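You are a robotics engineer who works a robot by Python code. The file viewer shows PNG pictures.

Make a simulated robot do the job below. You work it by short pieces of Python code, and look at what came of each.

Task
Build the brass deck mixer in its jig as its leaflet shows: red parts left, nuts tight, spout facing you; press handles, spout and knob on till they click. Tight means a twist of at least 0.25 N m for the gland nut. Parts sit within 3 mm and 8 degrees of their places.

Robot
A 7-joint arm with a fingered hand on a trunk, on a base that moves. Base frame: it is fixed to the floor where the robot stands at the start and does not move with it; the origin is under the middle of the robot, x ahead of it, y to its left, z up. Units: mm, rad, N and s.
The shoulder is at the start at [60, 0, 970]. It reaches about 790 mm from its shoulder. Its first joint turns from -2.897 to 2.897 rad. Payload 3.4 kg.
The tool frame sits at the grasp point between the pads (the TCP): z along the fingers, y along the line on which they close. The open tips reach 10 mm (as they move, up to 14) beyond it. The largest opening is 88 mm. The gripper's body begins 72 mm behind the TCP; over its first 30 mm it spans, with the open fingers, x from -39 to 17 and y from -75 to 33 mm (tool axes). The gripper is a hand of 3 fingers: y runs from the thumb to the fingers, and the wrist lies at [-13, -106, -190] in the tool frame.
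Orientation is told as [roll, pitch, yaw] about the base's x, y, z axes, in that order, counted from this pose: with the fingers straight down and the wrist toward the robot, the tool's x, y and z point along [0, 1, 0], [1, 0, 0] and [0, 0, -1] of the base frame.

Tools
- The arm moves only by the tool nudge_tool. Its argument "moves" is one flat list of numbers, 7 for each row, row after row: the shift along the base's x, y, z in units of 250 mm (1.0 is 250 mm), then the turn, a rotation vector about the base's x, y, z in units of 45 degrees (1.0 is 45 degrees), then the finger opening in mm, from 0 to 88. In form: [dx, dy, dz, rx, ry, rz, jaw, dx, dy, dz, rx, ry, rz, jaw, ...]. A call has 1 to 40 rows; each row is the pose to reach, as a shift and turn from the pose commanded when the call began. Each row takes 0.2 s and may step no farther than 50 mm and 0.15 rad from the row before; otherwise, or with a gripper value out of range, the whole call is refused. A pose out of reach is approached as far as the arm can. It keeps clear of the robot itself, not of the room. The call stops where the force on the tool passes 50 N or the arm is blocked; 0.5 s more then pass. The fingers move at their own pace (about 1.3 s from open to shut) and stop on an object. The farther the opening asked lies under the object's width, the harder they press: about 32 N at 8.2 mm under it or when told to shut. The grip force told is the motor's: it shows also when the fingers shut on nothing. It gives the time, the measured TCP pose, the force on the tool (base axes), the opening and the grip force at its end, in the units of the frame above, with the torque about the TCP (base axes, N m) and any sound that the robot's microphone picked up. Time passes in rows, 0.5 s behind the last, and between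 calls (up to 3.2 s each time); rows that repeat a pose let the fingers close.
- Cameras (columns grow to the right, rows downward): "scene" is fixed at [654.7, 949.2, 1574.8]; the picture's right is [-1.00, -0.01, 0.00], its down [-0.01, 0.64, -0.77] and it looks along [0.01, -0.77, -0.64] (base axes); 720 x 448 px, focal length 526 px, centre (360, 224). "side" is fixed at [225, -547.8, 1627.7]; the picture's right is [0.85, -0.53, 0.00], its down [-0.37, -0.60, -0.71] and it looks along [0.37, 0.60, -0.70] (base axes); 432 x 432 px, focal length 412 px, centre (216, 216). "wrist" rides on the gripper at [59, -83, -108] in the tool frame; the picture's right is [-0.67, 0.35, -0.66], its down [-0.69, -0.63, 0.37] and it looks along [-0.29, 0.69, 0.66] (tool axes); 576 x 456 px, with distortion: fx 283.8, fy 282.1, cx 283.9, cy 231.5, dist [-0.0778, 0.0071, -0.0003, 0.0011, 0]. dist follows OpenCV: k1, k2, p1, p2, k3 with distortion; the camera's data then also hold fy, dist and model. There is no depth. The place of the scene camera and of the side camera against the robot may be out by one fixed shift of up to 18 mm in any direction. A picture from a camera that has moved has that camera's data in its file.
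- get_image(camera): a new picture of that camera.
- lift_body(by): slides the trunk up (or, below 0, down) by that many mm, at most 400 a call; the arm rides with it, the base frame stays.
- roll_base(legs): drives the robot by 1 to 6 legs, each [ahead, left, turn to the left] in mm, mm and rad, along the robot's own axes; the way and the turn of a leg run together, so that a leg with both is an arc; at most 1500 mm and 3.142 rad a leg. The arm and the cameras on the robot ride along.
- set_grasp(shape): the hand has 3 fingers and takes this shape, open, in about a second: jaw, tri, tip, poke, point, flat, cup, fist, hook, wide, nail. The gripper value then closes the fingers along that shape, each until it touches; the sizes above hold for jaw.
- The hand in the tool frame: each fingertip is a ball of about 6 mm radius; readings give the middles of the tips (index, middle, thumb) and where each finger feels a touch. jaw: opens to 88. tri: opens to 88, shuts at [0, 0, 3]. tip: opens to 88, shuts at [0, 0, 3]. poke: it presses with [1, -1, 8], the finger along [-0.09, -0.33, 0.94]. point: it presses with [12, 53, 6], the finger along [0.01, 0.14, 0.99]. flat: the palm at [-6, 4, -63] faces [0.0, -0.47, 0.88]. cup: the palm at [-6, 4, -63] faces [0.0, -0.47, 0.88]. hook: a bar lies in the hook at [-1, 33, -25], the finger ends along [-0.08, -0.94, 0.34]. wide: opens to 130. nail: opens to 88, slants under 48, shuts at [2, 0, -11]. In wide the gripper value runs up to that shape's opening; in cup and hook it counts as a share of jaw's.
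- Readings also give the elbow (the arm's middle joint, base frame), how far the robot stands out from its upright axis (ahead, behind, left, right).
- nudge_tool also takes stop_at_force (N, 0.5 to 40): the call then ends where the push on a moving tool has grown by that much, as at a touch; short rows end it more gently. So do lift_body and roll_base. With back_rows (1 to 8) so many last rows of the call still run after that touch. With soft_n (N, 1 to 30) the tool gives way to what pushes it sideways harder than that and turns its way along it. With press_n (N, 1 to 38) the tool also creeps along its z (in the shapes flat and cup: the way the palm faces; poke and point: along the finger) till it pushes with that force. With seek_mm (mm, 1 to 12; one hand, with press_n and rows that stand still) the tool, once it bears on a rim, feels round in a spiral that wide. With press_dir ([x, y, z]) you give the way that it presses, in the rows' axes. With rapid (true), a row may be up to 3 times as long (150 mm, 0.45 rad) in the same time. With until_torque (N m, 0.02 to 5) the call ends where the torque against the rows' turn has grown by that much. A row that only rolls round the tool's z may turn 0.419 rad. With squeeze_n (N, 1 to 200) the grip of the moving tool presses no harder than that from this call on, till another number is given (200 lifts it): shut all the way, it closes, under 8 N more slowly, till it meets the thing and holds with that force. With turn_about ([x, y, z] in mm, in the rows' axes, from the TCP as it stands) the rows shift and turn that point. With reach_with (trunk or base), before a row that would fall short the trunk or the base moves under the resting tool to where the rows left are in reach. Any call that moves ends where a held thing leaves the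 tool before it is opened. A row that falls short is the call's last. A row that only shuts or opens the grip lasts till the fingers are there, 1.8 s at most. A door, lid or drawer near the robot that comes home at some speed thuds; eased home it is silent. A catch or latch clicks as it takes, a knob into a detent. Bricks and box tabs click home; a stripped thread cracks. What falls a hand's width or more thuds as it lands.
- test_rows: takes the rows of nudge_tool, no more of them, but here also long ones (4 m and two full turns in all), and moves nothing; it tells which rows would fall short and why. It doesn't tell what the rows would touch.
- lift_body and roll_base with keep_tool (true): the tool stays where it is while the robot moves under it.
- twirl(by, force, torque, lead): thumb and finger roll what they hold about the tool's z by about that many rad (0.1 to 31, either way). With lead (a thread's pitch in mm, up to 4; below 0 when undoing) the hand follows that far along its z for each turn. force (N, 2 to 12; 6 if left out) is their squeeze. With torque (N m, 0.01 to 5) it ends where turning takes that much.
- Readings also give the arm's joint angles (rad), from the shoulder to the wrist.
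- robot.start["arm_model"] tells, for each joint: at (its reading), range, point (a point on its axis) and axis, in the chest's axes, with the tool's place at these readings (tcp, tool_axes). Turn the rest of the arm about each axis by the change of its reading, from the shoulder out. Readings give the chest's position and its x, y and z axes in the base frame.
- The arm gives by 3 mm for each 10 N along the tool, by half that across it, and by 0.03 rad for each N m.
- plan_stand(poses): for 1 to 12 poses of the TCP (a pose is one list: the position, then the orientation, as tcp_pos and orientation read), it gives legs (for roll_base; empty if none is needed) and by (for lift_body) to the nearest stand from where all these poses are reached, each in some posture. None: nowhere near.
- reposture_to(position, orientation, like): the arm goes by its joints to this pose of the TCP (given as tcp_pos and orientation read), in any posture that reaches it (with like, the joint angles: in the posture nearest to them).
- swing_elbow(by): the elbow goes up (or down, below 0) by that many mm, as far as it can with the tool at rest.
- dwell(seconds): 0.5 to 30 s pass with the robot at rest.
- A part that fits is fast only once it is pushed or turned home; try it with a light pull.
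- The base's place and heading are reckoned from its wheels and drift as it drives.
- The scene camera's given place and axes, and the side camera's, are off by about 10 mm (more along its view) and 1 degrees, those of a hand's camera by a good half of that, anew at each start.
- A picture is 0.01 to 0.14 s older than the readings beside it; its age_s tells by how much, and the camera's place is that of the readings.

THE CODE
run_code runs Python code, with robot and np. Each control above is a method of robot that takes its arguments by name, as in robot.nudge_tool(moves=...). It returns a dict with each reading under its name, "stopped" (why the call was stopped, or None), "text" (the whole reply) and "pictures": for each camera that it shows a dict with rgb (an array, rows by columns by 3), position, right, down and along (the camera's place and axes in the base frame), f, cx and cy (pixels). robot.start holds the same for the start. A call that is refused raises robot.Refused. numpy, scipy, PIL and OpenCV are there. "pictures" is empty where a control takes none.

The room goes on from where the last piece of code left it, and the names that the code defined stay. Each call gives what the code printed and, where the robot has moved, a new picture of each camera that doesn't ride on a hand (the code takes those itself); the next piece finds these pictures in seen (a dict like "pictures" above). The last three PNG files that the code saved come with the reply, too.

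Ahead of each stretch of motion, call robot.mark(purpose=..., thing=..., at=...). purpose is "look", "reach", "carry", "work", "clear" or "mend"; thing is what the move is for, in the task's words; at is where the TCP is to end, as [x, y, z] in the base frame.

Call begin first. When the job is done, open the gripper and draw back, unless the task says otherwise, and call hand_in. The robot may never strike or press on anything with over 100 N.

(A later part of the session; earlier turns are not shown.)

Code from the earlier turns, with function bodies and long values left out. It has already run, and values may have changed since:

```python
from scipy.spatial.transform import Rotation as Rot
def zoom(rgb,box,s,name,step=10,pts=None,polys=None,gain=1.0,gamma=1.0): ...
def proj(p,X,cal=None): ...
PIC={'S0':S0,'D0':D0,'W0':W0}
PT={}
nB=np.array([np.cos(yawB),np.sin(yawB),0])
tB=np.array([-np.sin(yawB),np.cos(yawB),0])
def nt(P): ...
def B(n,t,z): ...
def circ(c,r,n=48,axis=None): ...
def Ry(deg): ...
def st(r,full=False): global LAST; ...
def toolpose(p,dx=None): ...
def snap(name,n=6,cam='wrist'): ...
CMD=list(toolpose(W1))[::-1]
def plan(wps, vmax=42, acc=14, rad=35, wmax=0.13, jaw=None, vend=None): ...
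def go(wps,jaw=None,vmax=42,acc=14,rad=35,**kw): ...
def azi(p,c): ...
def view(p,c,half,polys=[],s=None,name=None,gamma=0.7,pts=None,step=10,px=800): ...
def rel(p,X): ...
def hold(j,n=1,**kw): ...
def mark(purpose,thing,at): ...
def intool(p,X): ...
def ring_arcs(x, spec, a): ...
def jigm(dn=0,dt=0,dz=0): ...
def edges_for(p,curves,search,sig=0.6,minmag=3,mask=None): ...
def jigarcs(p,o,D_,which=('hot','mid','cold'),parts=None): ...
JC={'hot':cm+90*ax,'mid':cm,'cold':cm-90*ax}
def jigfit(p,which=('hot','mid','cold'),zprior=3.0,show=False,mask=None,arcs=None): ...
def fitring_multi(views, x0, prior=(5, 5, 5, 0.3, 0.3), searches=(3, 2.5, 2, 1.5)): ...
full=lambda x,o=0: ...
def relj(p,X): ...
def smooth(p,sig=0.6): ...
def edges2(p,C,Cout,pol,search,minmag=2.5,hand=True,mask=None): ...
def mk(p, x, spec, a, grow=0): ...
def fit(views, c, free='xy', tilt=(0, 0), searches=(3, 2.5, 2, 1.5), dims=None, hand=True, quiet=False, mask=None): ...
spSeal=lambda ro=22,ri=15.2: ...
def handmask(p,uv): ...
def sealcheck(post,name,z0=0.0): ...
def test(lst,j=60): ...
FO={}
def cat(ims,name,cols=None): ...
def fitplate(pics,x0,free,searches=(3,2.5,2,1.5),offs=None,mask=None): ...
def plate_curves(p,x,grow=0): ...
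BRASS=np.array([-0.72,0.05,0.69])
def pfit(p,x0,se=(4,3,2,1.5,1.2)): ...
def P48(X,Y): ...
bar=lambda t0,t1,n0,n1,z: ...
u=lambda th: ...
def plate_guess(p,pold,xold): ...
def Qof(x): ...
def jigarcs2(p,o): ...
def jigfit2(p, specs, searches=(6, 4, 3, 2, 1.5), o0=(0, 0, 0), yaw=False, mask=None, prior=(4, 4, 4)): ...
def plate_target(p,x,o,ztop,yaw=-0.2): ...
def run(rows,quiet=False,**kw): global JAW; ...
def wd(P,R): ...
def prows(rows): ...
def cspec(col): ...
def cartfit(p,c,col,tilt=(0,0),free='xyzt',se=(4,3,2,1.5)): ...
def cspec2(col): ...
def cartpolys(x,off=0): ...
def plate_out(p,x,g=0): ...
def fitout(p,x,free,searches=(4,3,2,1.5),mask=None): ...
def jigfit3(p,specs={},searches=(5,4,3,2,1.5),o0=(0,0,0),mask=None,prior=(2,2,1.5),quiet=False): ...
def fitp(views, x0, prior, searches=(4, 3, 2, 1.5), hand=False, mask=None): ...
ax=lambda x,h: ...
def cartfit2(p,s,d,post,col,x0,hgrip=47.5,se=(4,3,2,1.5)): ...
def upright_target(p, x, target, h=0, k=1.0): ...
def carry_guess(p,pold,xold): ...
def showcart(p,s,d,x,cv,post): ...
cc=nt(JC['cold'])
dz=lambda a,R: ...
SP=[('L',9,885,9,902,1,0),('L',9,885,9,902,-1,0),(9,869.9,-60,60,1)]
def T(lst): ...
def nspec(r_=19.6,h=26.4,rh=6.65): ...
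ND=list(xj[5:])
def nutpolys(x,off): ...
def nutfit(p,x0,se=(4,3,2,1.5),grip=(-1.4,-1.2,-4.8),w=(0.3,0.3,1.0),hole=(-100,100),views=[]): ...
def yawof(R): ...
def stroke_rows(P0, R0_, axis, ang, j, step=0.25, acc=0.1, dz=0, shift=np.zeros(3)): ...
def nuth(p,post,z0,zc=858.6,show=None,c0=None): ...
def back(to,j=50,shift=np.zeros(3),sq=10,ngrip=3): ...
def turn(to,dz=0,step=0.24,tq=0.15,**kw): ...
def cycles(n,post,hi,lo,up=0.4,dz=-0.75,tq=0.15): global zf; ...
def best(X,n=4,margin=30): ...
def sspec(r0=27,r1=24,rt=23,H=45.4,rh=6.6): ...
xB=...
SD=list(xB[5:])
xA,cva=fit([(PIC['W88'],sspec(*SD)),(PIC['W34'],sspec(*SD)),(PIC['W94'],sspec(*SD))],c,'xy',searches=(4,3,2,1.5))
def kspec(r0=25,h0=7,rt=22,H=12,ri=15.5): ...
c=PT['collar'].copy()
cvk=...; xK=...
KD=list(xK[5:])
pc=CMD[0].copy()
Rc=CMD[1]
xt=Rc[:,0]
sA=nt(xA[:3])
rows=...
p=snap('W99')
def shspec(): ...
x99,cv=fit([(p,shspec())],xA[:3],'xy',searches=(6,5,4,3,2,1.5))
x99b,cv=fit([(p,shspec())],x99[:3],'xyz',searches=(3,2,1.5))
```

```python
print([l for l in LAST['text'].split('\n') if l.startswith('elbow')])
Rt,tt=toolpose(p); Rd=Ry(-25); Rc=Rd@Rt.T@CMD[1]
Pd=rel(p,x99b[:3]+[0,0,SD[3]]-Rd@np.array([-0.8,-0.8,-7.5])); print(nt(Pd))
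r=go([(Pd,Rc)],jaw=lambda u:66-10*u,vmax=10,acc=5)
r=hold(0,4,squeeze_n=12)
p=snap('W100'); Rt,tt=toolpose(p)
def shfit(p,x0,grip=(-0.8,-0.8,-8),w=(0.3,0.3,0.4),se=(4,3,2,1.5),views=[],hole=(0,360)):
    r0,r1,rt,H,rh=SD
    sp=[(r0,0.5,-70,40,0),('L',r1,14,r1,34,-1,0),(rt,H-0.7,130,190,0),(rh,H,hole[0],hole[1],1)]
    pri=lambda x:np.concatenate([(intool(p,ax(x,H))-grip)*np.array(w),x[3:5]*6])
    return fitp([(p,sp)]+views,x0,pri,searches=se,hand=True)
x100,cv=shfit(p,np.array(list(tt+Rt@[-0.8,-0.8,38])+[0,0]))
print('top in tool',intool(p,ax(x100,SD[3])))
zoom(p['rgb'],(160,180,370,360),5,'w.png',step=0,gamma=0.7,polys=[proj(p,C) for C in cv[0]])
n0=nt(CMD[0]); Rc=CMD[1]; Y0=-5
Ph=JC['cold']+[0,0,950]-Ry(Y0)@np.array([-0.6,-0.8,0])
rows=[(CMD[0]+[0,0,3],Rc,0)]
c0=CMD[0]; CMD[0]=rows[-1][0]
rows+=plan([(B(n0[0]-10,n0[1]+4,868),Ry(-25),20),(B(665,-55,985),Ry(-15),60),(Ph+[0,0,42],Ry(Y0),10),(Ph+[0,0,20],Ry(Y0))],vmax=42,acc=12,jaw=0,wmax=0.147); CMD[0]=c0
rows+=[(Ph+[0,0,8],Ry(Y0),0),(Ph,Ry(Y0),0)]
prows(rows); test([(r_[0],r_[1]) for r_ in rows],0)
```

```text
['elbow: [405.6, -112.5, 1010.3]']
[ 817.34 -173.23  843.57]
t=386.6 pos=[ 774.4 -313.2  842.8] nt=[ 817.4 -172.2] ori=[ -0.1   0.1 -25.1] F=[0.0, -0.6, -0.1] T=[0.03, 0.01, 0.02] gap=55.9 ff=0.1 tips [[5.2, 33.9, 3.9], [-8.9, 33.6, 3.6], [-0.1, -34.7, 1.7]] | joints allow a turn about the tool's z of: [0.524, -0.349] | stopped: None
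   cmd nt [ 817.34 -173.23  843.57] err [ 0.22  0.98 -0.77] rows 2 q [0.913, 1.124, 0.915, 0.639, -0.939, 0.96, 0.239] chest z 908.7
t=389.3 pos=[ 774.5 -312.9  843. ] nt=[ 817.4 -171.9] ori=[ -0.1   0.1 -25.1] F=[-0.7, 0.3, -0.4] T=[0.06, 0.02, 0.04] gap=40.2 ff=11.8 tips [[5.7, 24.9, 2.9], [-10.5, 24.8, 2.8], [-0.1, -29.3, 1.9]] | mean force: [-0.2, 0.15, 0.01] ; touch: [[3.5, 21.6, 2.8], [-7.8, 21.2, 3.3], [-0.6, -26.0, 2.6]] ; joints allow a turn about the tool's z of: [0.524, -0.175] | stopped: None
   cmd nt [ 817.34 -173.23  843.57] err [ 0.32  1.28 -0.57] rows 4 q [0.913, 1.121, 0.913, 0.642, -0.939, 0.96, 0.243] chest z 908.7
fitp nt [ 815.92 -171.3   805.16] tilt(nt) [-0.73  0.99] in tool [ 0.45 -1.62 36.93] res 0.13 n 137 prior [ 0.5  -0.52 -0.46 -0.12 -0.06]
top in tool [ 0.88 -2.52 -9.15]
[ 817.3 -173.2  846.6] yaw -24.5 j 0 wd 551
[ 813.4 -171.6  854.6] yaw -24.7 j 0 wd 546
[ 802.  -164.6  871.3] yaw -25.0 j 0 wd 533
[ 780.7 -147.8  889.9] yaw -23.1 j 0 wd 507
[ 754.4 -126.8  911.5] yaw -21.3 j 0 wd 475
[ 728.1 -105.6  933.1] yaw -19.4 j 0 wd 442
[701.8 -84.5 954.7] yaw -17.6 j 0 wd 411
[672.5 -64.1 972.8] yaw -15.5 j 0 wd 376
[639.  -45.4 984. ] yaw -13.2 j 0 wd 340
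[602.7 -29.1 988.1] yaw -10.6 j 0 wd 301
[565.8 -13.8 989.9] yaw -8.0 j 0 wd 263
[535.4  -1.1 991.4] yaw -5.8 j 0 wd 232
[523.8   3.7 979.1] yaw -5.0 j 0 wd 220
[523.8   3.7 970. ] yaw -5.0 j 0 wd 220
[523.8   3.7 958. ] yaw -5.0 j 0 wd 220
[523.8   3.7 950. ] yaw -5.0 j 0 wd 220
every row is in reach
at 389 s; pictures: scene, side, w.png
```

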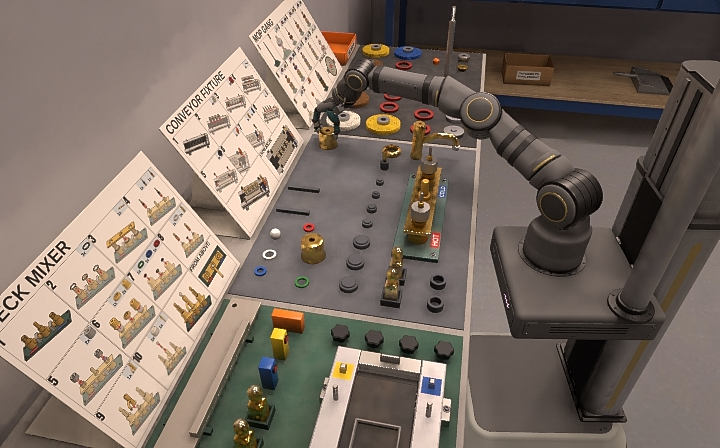

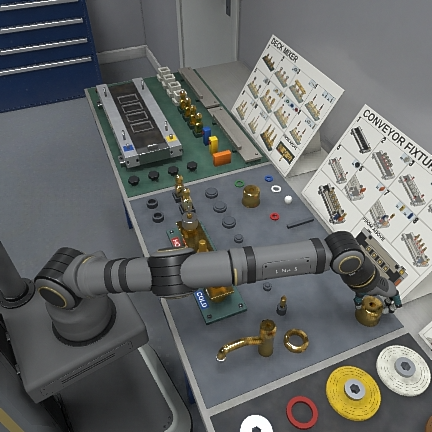

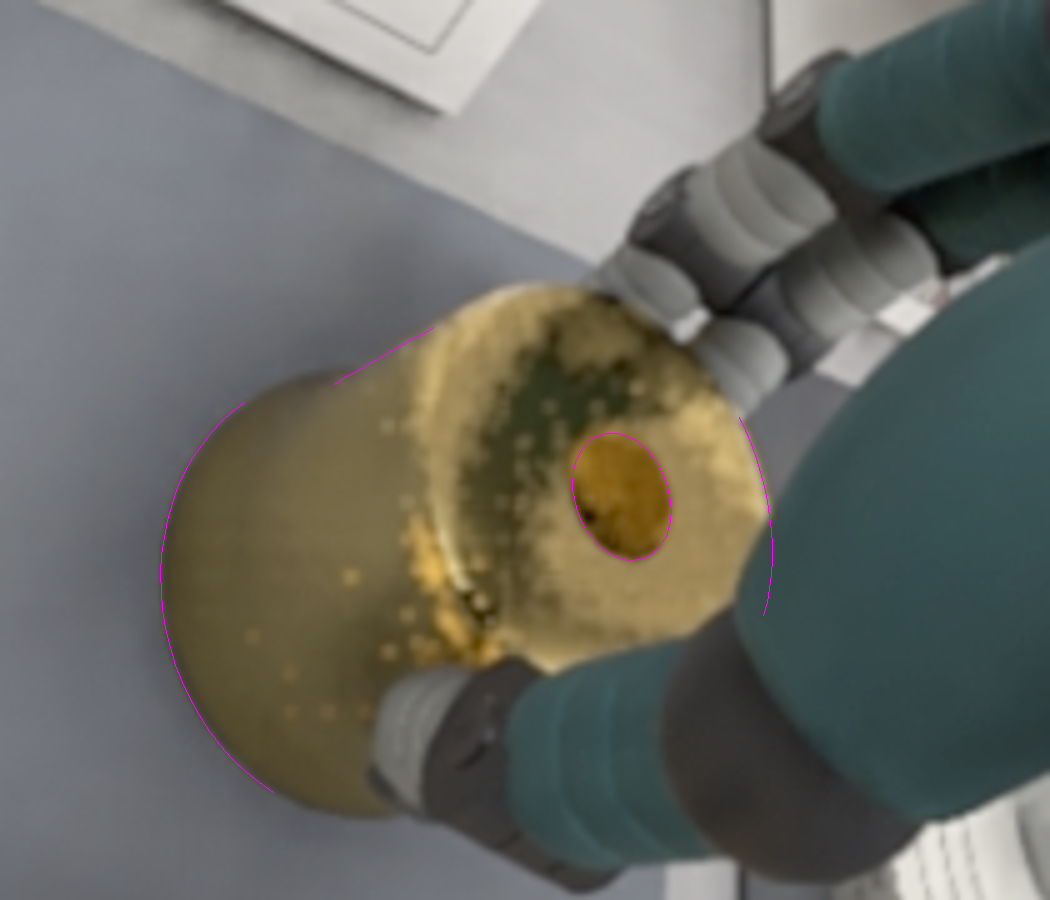

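```python
mark("carry","shroud",B(cc[0],cc[1],899))
r=run(rows)
p=snap('W101'); s=snap('S13',8,'scene'); d=snap('D13',8,'side')
o,cvj=jigfit3(p,{'mid':SP})
Rt,tt=toolpose(p)
x101,cv=shfit(p,carry_guess(p,PIC['W100'],x100),grip=(0,-1.8,-8.3))
print('foot rel post',nt(x101[:3]-p['post']['cold']),'top',nt(ax(x101,SD[3])-p['post']['cold']),'top in tool',intool(p,ax(x101,SD[3])))
xn,cn=fit([(p,[(ND[0],0.3,-70,70,0),(ND[0]-0.2,ND[1]-0.6,-40,40,0)])],p['post']['cold']+[0,0,876.3],'xy',searches=(3,2,1.5)); print('nut rel post',nt(xn[:3]-p['post']['cold']))
zoom(p['rgb'],(40,100,380,420),4,'w.png',step=0,gamma=0.7,polys=[proj(p,C) for C in cv[0]+cn[0]+cvj])
def shpolys(x,off):
    Q=Rot.from_rotvec([x[3],x[4],0]).as_matrix()
    return [x[:3]+off+circ(np.array([0,0,z]),r_)@Q.T for z,r_ in ((0,SD[0]),(SD[3],SD[2]),(SD[3],SD[4]))]
cat([view(q,x101[:3],55,px=750,step=0,polys=shpolys(x101,FO['cold',q['cam']]-o[:3])+[circ(JC['cold']+FO['cold',q['cam']]+[0,0,876.3],19.8)]) for q in (s,d)],'a.png')
```

```text
t=394.4 pos=[518.2 -88.8 947.7] nt=[525.7   3.7] ori=[-0.1  0.1 -5.4] F=[-0.6, 0.7, -2.0] T=[-0.02, 0.01, -0.01] gap=39.8 ff=12.5 tips [[5.7, 24.9, 2.9], [-10.5, 24.8, 2.8], [-0.4, -28.8, 2.6]] | touch: [[3.5, 22.7, 2.8], [-7.7, 20.7, 3.3], [-1.1, -24.8, 2.2]] ; joints allow a turn about the tool's z of: [2.793, -2.443] | stopped: None
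   cmd nt [523.8   3.7 950. ] err [ 1.9  -0.38 -2.3 ] rows 16 q [1.056, -0.511, 0.297, 2.217, 0.552, 0.892, -0.717] chest z 908.3
jig offset nt [ 1.05 -1.35 -0.62] yaw -0.13 res 0.12 n 105 tool rel. jig [524.04   5.2  948.34] cmd [523.8   3.7 950. ]
fitp nt [522.97   3.86 911.09] tilt(nt) [-1.06  1.54] in tool [-0.06 -2.09 36.63] res 0.13 n 137 prior [ 0.28 -0.39 -0.46 -0.18 -0.08]
foot rel post [ -0.83   2.03 911.71] top [ -1.68   3.27 957.77] top in tool [ 0.93 -3.09 -9.44]
fit nt [523.74   1.74 875.68]  in tool [-1.97 -1.09 72.04]  res 0.32 n 52
nut rel post [ -0.05  -0.08 876.3 ]
at 394 s; pictures: scene, side, w.png, a.png
```

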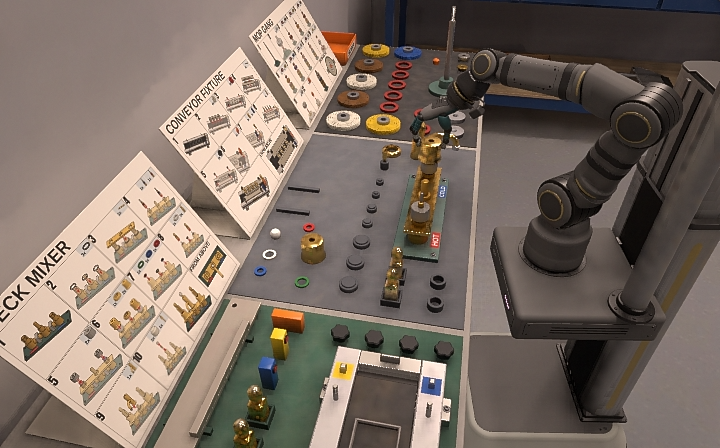

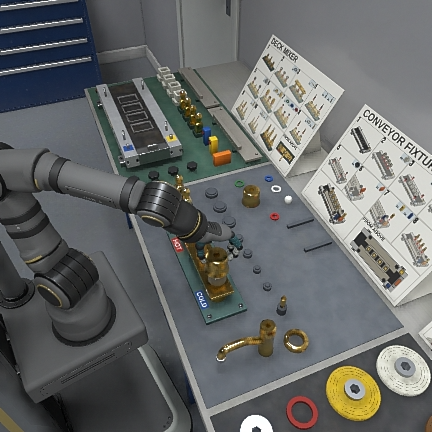

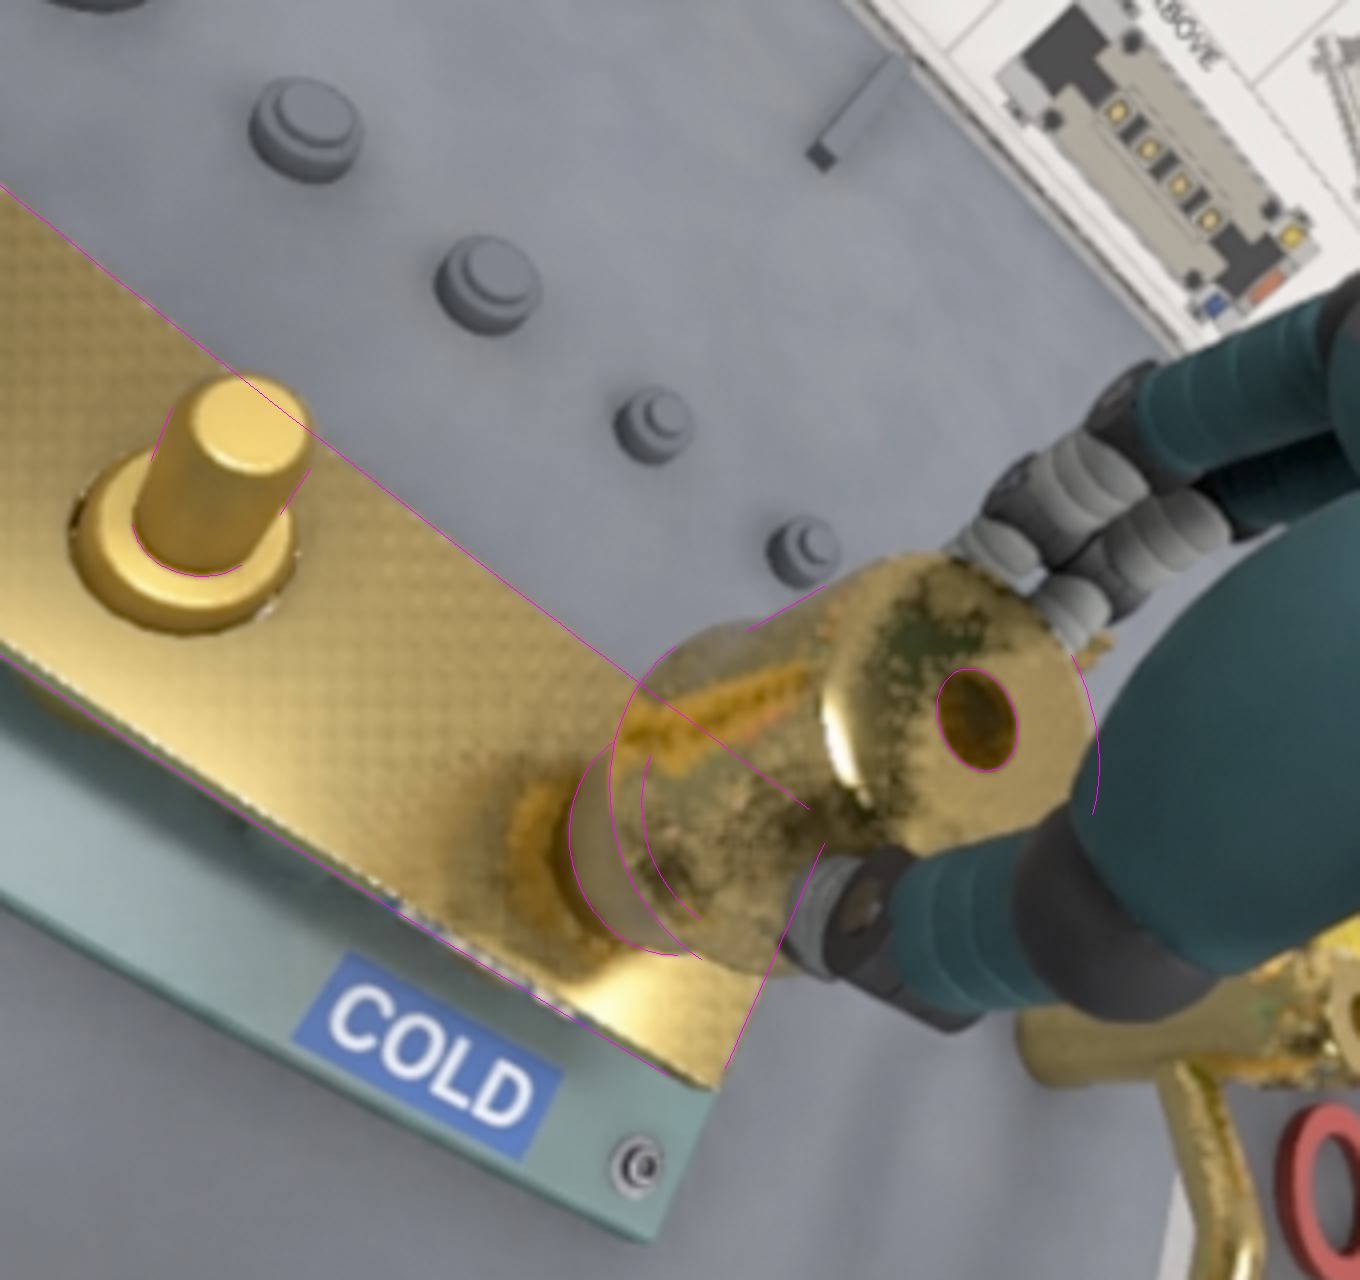

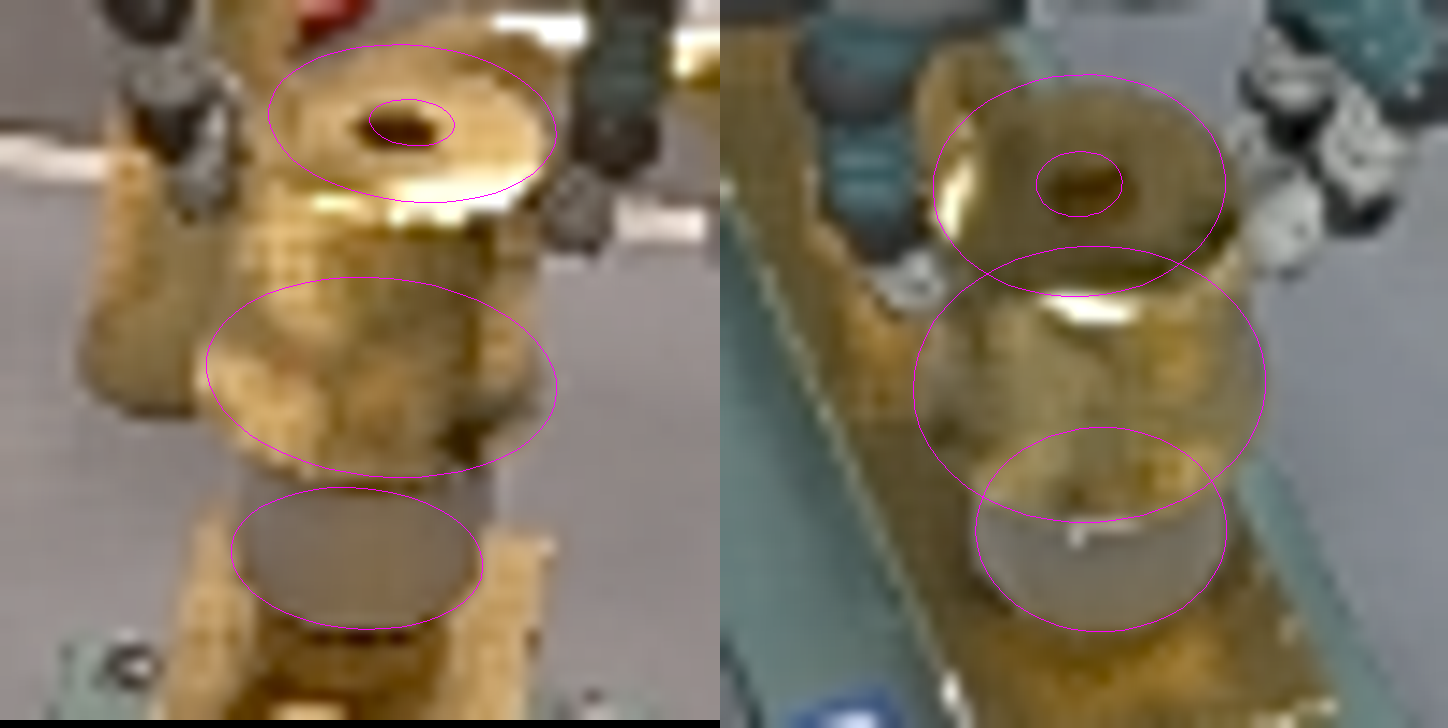

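```python
Pd=CMD[0]+B(-0.1,-1.5,0); Rd=CMD[1]
rows=[(Pd-[0,0,z],Rd,0) for z in (2,6,11,16,21,26,31,36,41,45,48,51,53)]
r=run(rows,stop_at_force=4.5); CMD[1]=Rd
p=snap('W102',4); o,cvj=jigfit3(p,{'mid':SP})
x102,cv=shfit(p,carry_guess(p,PIC['W101'],x101),grip=(0,-1.8,-8.3),hole=(-90,90))
print('foot rel post',nt(x102[:3]-p['post']['cold']),'top',nt(ax(x102,SD[3])-p['post']['cold']))
zoom(p['rgb'],(120,160,380,400),5,'w.png',step=0,gamma=0.7,polys=[proj(p,C) for C in cv[0]+cvj])
```

```text
t=397.8 pos=[517.1 -89.9 900.6] nt=[524.9   2.4] ori=[-0.2  0.1 -5.4] F=[-0.3, -1.8, -0.4] T=[-0.03, 0.0, 0.0] gap=39.1 ff=12.0 tips [[5.7, 24.9, 2.9], [-8.6, 25.3, 4.3], [-1.1, -27.8, 1.6]] | touch: [[4.3, 22.5, 3.5], [-8.0, 20.8, 3.7], [-1.3, -24.9, 1.6]] ; joints allow a turn about the tool's z of: [3.491, -2.967] ; stopped in row 13: the force on the tool changed by as much as was asked; the commanded pose now lies on the row's line, as far along as the tool got | stopped: stopped in row 13: the force on the tool changed by as much as was asked; the commanded pose now lies on the row's line, as far along as the tool got
   cmd nt [524.85   2.38 900.6 ] err [0. 0. 0.] rows 13 q [1.007, -0.48, 0.283, 2.351, 0.597, 0.733, -0.789] chest z 908.2
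jig offset nt [ 0.24 -1.24  0.07] yaw -0.18 res 0.14 n 123 tool rel. jig [523.58   4.47 900.31] cmd [524.85   2.38 900.6 ]
fitp nt [523.28   2.49 862.44] tilt(nt) [-1.95  1.37] in tool [-0.6  -0.42 37.95] res 0.18 n 88 prior [ 0.04 -0.1   0.08 -0.18 -0.18]
foot rel post [  0.38   0.56 862.36] top [ -1.2    1.66 908.41]
at 398 s; pictures: scene, side, w.png
```

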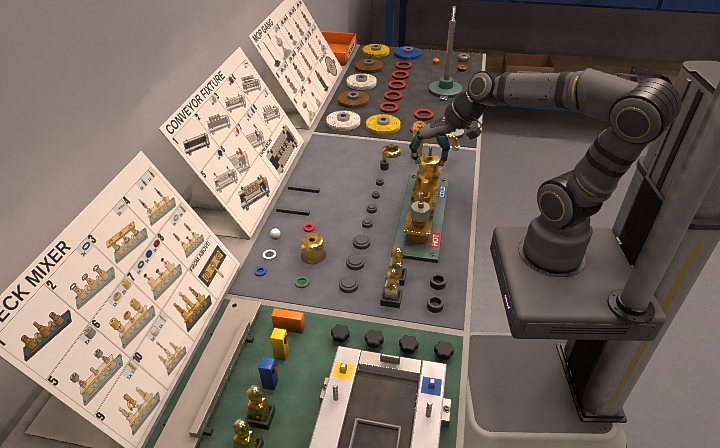

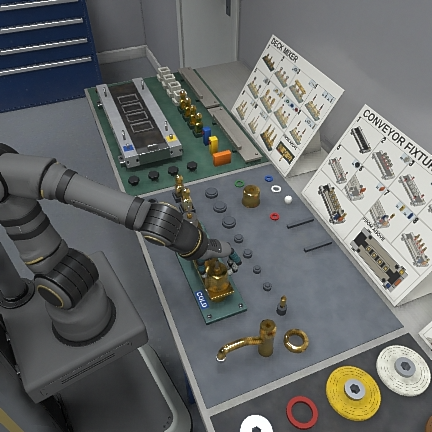

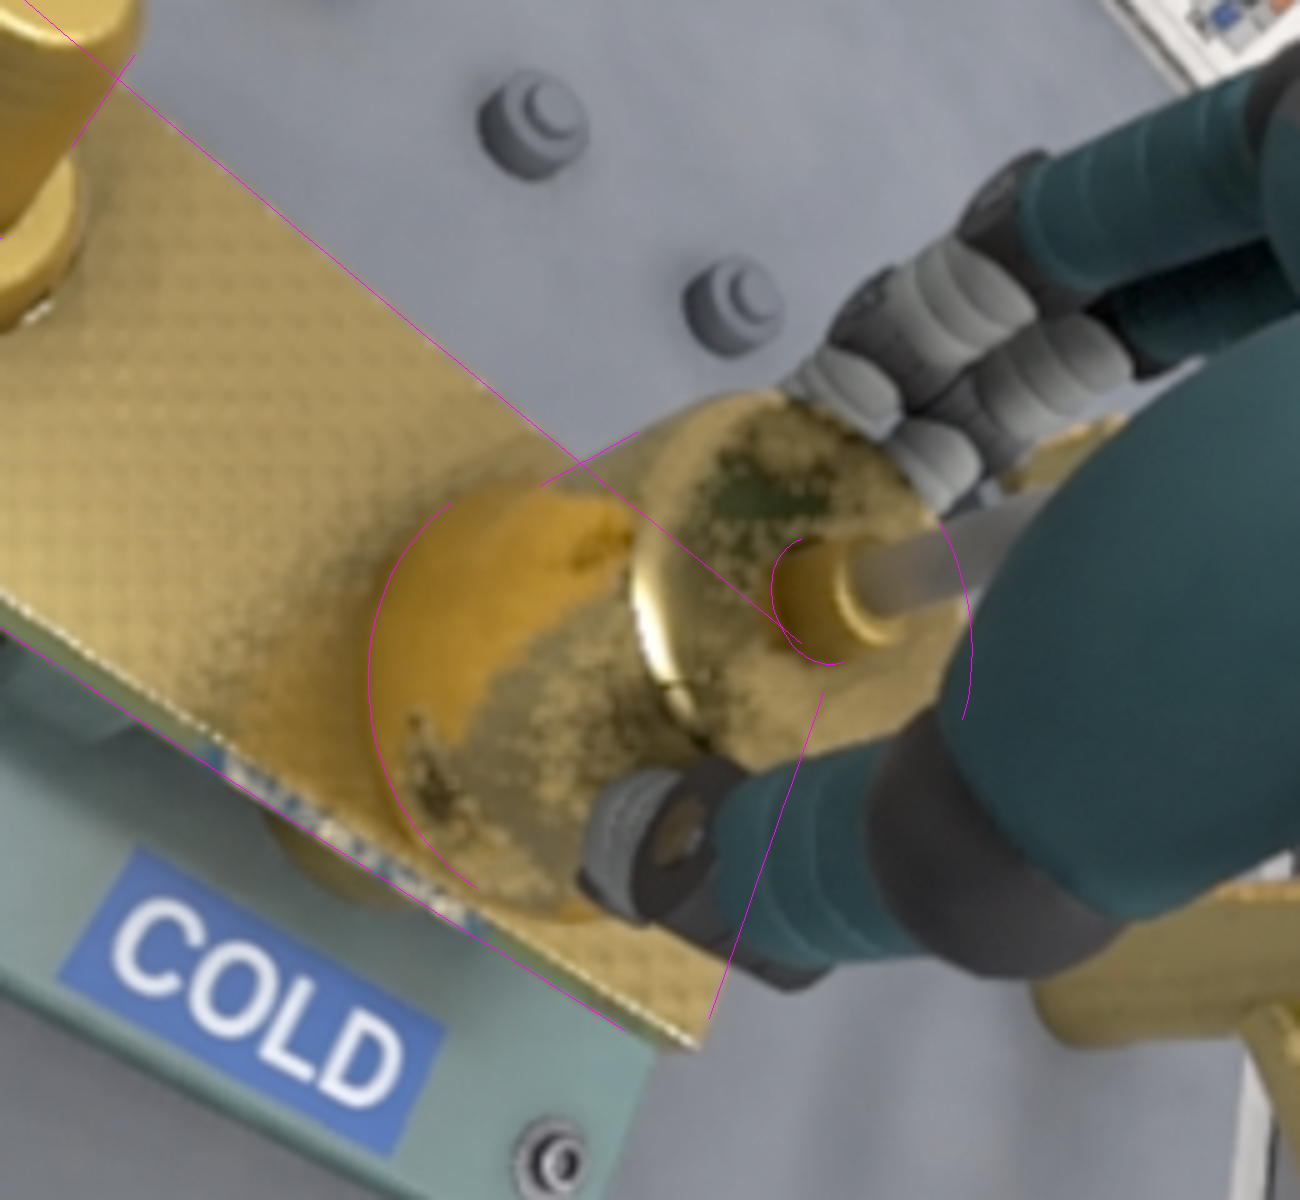

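```python
mark("clear","shroud",B(526,0,950))
pc=CMD[0].copy(); Rc=CMD[1]
rows=[(pc+[0,0,0.5],Rc,62),(pc+[0,0,9],Rc,64),(pc+[0,0,27],Rc,66),(pc+B(1,-1,44),Ry(-9),66),(pc+B(4,-3,52),Ry(-14),66)]
r=run(rows)
PIC['W103']=snap('W103',4)
kK=nt(xK[:3])
rows=plan([(B(610,-60,955),Ry(-48),40),(B(kK[0]+6,kK[1]+5,925),Ry(-78),30),(B(kK[0]+2,kK[1]+1,870),Ry(-82),20),(B(kK[0]+1,kK[1]+1,830),Ry(-82))],vmax=40,acc=12,jaw=66,wmax=0.14)
prows(rows); test([(r_[0],r_[1]) for r_ in rows]+[(B(kK[0]+1,kK[1]+1,812),Ry(-82))])
def clear(rows,obs):
    # crude hand model: points in the tool frame against upright cylinders (n,t,r,ztop)
    H=[]
    for z in np.arange(10,-72,-8): H+=[(x_,y_,z) for x_ in (-24,-2,20) for y_ in (-57,-40,40,62) if z<-15 or abs(y_)==40]
    for z in np.arange(-72,-103,-10): H+=[(x_,y_,z) for x_ in (-39,-10,17) for y_ in (-75,-50,-20,10,33)]
    for f in np.linspace(0,1,6): H+=[(-13+a,-45-61*f+b,-110-80*f+c_) for a,b,c_ in ((40,0,0),(-40,0,0),(0,-32,24),(28,-22,17),(-28,-22,17))]
    H+=[(58+a,-84+b,-97) for a in (-16,16) for b in (-16,16)]
    H=np.array(H,float)
    for name,(n_,t_,r_,zt_) in obs.items():
        m=1e9
        for i,(P,R,j) in enumerate(rows):
            W=P+H@R.T; dh=np.hypot(W@nB-n_,W@tB-t_)-r_; dv=W[:,2]-zt_
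            dd=np.where((dh>0)&(dv>0),np.hypot(dh,dv),np.maximum(dh,dv))
            if dd.min()<m: m=dd.min(); w=(i,H[dd.argmin()])
        print('   clearance',name,'%.0f'%m,w)
OBS={'spout':(564,-157,17,906),'rod':(642,-87,7,867),'coldstem':(523,3,4,938),'coldsh':(523,3,24,908),'hotstem':(523.6,183,4,938),'hotsh':(523.6,183,24,908)}
clear(rows+[(B(kK[0]+1,kK[1]+1,812),Ry(-82),66)],OBS)
```

```text
t=400.2 pos=[519.4 -93.1 952.4] nt=[527.7  -0.4] ori=[ -0.2  -0.1 -14.6] F=[0.6, -0.8, -0.1] T=[0.01, -0.02, -0.01] gap=65.1 ff=0.0 tips [[5.0, 38.2, 2.8], [-9.3, 39.1, 2.4], [-0.3, -39.0, 1.8]] | joints allow a turn about the tool's z of: [2.618, -2.443] | stopped: None
   cmd nt [528.85  -0.62 952.6 ] err [-1.11  0.46 -0.2 ] rows 5 q [1.101, -0.538, 0.363, 2.211, 0.48, 0.852, -0.504] chest z 908.3
[533.5  -4.  952.7] yaw -16.0 j 66 wd 225
[544.6 -12.1 953.1] yaw -20.6 j 66 wd 237
[561.5 -24.5 953.6] yaw -27.7 j 66 wd 256
[580.5 -38.5 954.1] yaw -35.7 j 66 wd 280
[597.5 -54.1 953.3] yaw -43.6 j 66 wd 305
[611.7 -73.9 950. ] yaw -51.6 j 66 wd 330
[622.4 -98.8 943.4] yaw -59.6 j 66 wd 355
[ 631.  -125.6  935.5] yaw -67.5 j 66 wd 381
[ 637.8 -147.7  926.3] yaw -75.5 j 66 wd 406
[ 640.3 -162.7  898.1] yaw -80.0 j 66 wd 420
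[ 638.1 -164.6  862.8] yaw -82.0 j 66 wd 422
[ 637.5 -164.7  839.8] yaw -82.0 j 66 wd 421
[ 637.2 -164.7  830. ] yaw -82.0 j 66 wd 421
every row is in reach
   clearance spout 16 (12, array([-39., -20., -72.]))
   clearance rod 13 (12, array([ 20., -57., -22.]))
   clearance coldstem 9 (2, array([ -2., -40.,  10.]))
   clearance coldsh 35 (0, array([ -2., -40.,  10.]))
   clearance hotstem 146 (2, array([  74., -100.,  -97.]))
   clearance hotsh 139 (0, array([ 20., -40.,  10.]))
at 400 s; pictures: scene, side
```

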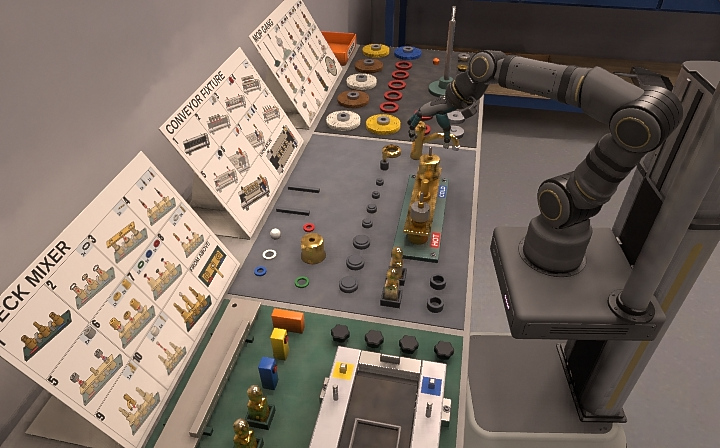

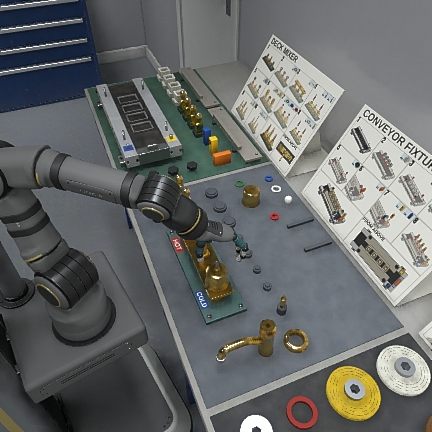

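```python
mark("reach","collar",B(kK[0],kK[1],813))
rows=plan([(B(565,-26,962),Ry(-28),20),(B(612,-62,957),Ry(-49),40),(B(kK[0]+6,kK[1]+5,925),Ry(-78),30),(B(kK[0]+3,kK[1]+1,870),Ry(-82),20),(B(kK[0]+2,kK[1]+1,830),Ry(-82))],vmax=40,acc=12,jaw=66,wmax=0.14)
r=run(rows)
p=snap('W104')
x104,cv=fit([(p,kspec(*KD))],xK[:3],'xy',searches=(6,5,4,3,2,1.5))
cat([zoom(p['rgb'],(160,200,350,360),5,None,step=0,gamma=0.7,polys=[proj(p,C) for C in cv[0]]),zoom(p['rgb'],(160,200,350,360),5,None,step=0,gamma=0.7)],'w.png')
```

```text
t=403.6 pos=[ 601.9 -274.5  828.8] nt=[ 640.8 -164.4] ori=[ -0.1   0.3 -82.2] F=[-0.3, -0.6, -0.5] T=[-0.01, 0.0, 0.03] gap=65.1 ff=0.1 tips [[5.0, 38.2, 2.8], [-9.3, 39.1, 2.4], [-0.3, -39.0, 1.8]] | joints allow a turn about the tool's z of: [1.222, -2.793] | stopped: None
   cmd nt [ 638.22 -164.71  830.  ] err [ 2.56 -0.18 -1.2 ] rows 13 q [1.274, 0.576, 0.908, 1.649, -1.196, 1.127, 1.674] chest z 908.4
fit nt [ 637.83 -164.45  803.6 ]  in tool [-2.87 -0.38 24.83]  res 0.23 n 72
at 404 s; pictures: scene, side, w.png
```

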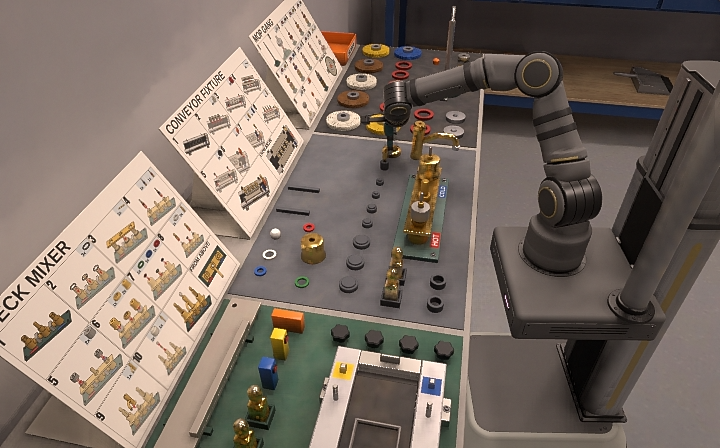

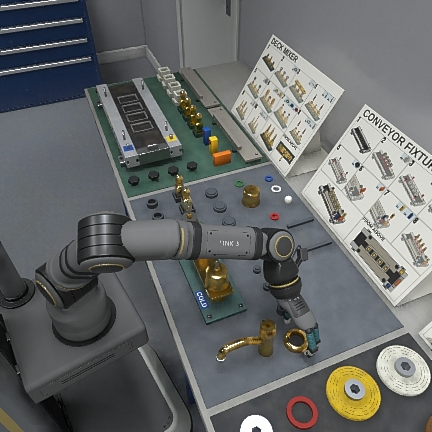

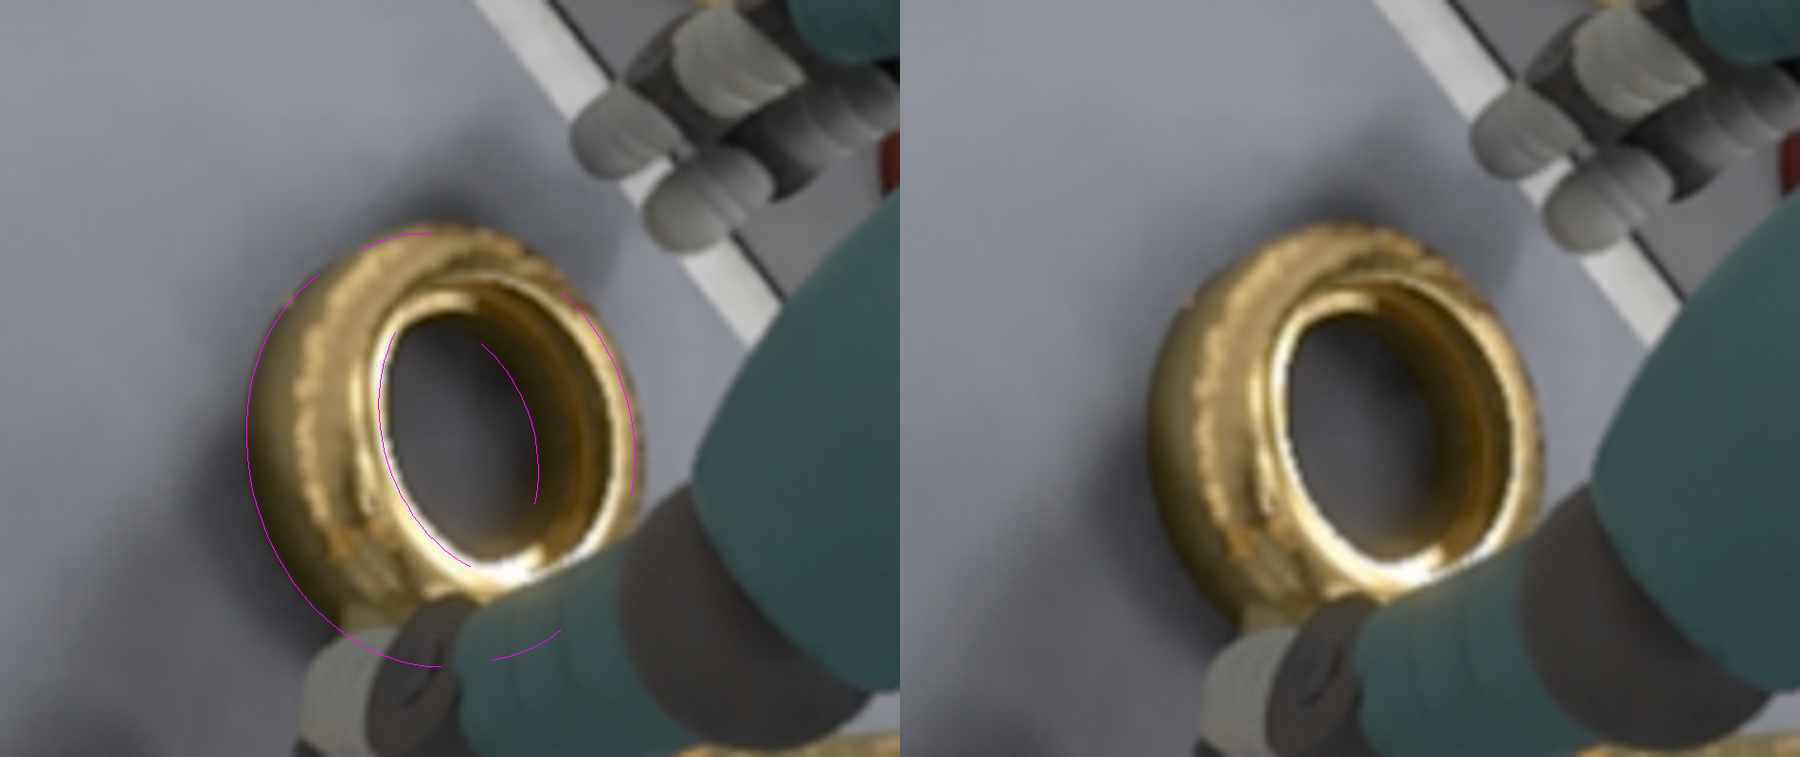

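```python
Rt,tt=toolpose(p); Rd=Ry(-82); Rc=Rd@Rt.T@CMD[1]
Pd=rel(p,x104[:3]-Rd@np.array([-0.9,-1.2,9.9])); print(nt(Pd))
r=go([(Pd,Rc)],jaw=lambda u:66-6*u,vmax=9,acc=4)
p=snap('W105',4); x105,cv=fit([(p,kspec(*KD))],x104[:3],'xy',searches=(4,3,2,1.5))
zoom(p['rgb'],(160,190,370,360),5,'w.png',step=0,gamma=0.7,polys=[proj(p,C) for C in cv[0]])
```

```text
[ 636.31 -165.69  815.08]
t=405.6 pos=[ 597.5 -274.9  813. ] nt=[ 636.5 -165.6] ori=[  0.   -0.2 -82.3] F=[-0.1, -0.2, 0.3] T=[0.01, 0.03, 0.0] gap=59.7 ff=0.0 tips [[5.4, 35.7, 3.9], [-8.7, 36.1, 2.6], [0.1, -37.2, 3.1]] | joints allow a turn about the tool's z of: [1.396, -2.967] | stopped: None
   cmd nt [ 636.31 -165.69  815.08] err [ 0.21  0.05 -2.08] rows 3 q [1.271, 0.576, 0.885, 1.696, -1.223, 1.093, 1.723] chest z 908.4
fit nt [ 637.82 -165.23  803.6 ]  in tool [1.84 0.23 9.76]  res 0.37 n 64
at 406 s; pictures: scene, side, w.png
```

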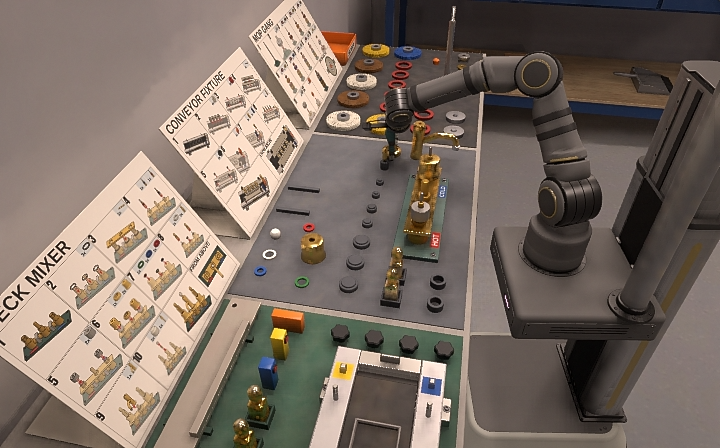

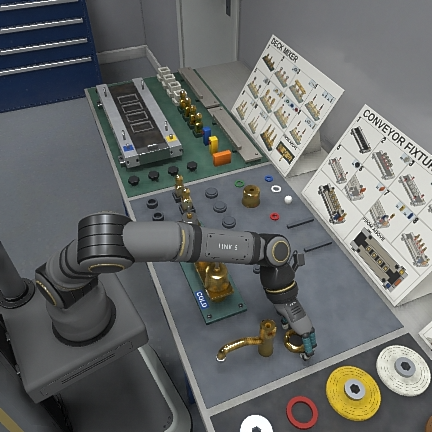

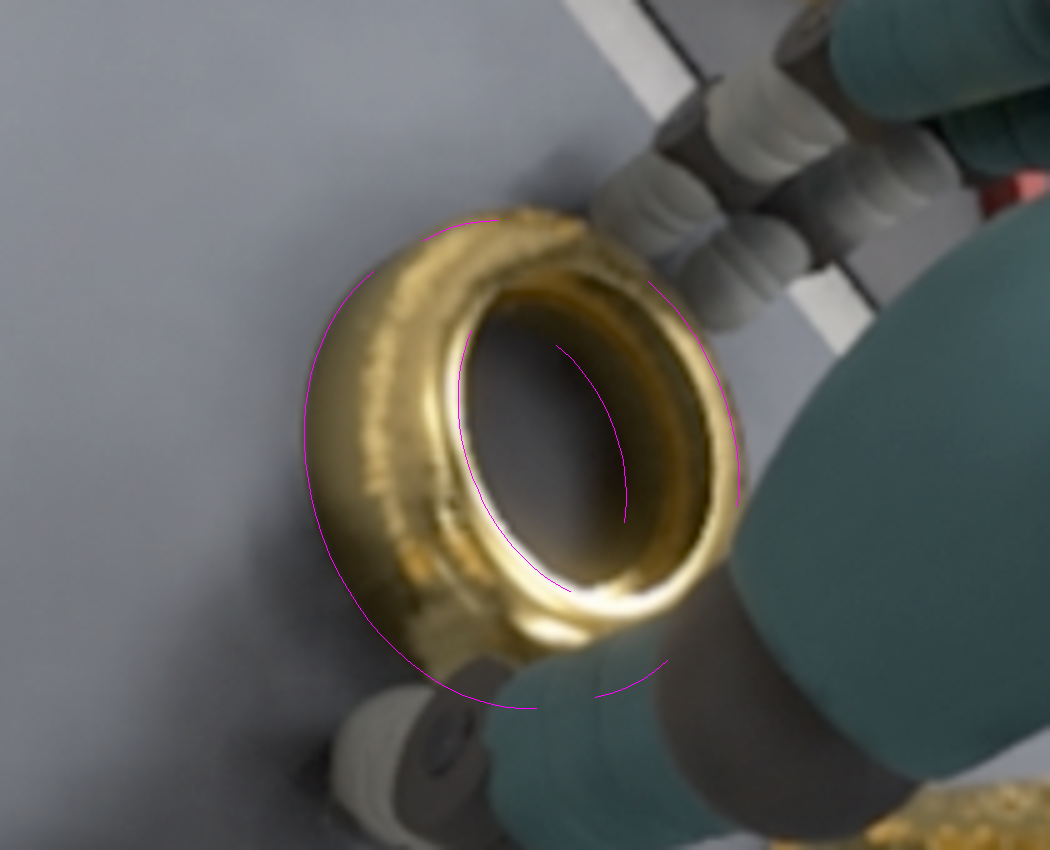

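```python
Pd=CMD[0]+CMD[1]@np.array([2.2,1.0,1.2]); Rc=CMD[1]
r=run([(Pd,Rc,60),(Pd,Rc,57)]+[(Pd,Rc,0)]*3,squeeze_n=10)
p=snap('W106',4); x106,cv=fit([(p,kspec(*KD))],x105[:3],'xy',searches=(4,3,2,1.5))
zoom(p['rgb'],(160,190,370,360),5,'w.png',step=0,gamma=0.7,polys=[proj(p,C) for C in cv[0]])
n0=nt(CMD[0]); Y0=-48; mm=nt(JC['mid'])
Ph=JC['mid']+[0,0,891]-Ry(Y0)@np.array([-0.6,-1.0,0])
rows=[(CMD[0]+[0,0,3],Rc,0),(CMD[0]+[0,0,9],Rc,0)]
c0=CMD[0]; CMD[0]=rows[-1][0]
rows+=plan([(B(n0[0]+2,n0[1],905),Ry(-82),35),(B(625,-10,935),Ry(-68),60),(B(585,75,935),Ry(-55),30),(Ph+[0,0,42],Ry(Y0),10),(Ph+[0,0,18],Ry(Y0))],vmax=40,acc=12,jaw=0,wmax=0.147); CMD[0]=c0
rows+=[(Ph+[0,0,7],Ry(Y0),0),(Ph,Ry(Y0),0)]
prows(rows); test([(r_[0],r_[1]) for r_ in rows]+[(Ph-[0,0,22],Ry(Y0))],0); clear(rows+[(Ph-[0,0,22],Ry(Y0),0)],OBS)
```

```text
t=407.5 pos=[ 597.2 -276.9  812.4] nt=[ 636.6 -167.6] ori=[  0.   -0.2 -82.3] F=[0.3, -0.4, 0.7] T=[-0.02, -0.01, 0.02] gap=45.5 ff=10.3 tips [[5.3, 29.1, 3.0], [-8.1, 28.7, 2.8], [0.9, -29.4, 1.8]] | mean force: [-0.05, -0.27, 1.45] ; touch: [[5.8, 25.6, 4.2], [-8.9, 24.6, 3.8], [1.3, -26.9, 3.3]] ; joints allow a turn about the tool's z of: [1.396, -2.967] | stopped: None
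   cmd nt [ 638.64 -166.38  813.89] err [-2.25 -0.87 -1.49] rows 5 q [1.264, 0.585, 0.88, 1.688, -1.229, 1.094, 1.721] chest z 908.4
fit nt [ 636.18 -165.03  803.6 ]  in tool [ 0.45 -1.28  8.54]  res 0.25 n 60
[ 638.6 -166.4  816.9] yaw -81.8 j 0 wd 422
[ 638.6 -166.4  822.9] yaw -81.8 j 0 wd 422
[ 638.9 -166.4  832.3] yaw -81.9 j 0 wd 422
[ 639.4 -166.4  854.6] yaw -81.9 j 0 wd 423
[ 639.9 -163.3  888.4] yaw -82.0 j 0 wd 422
[ 637.4 -133.9  911.2] yaw -79.1 j 0 wd 405
[633.6 -95.9 918.5] yaw -75.7 j 0 wd 386
[629.6 -57.8 925.8] yaw -72.3 j 0 wd 368
[622.9 -19.9 931.5] yaw -68.3 j 0 wd 351
[611.5  17.2 934.7] yaw -63.7 j 0 wd 331
[595.3  52.6 935. ] yaw -58.4 j 0 wd 309
[567.6  79.1 934.4] yaw -53.0 j 0 wd 277
[535.2  89.7 933.4] yaw -49.2 j 0 wd 242
[524.4  92.8 918.4] yaw -48.0 j 0 wd 231
[524.4  92.8 909. ] yaw -48.0 j 0 wd 231
[524.4  92.8 898. ] yaw -48.0 j 0 wd 231
[524.4  92.8 891. ] yaw -48.0 j 0 wd 231
every row is in reach
   clearance spout 16 (0, array([-39., -20., -82.]))
   clearance rod 15 (0, array([ 20., -57., -46.]))
   clearance coldstem 33 (14, array([-24.,  62., -22.]))
   clearance coldsh 13 (17, array([-24.,  62., -22.]))
   clearance hotstem 30 (17, array([ 74., -68., -97.]))
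   clearance hotsh 17 (17, array([ 20., -57., -22.]))
at 407 s; pictures: scene, side, w.png
```

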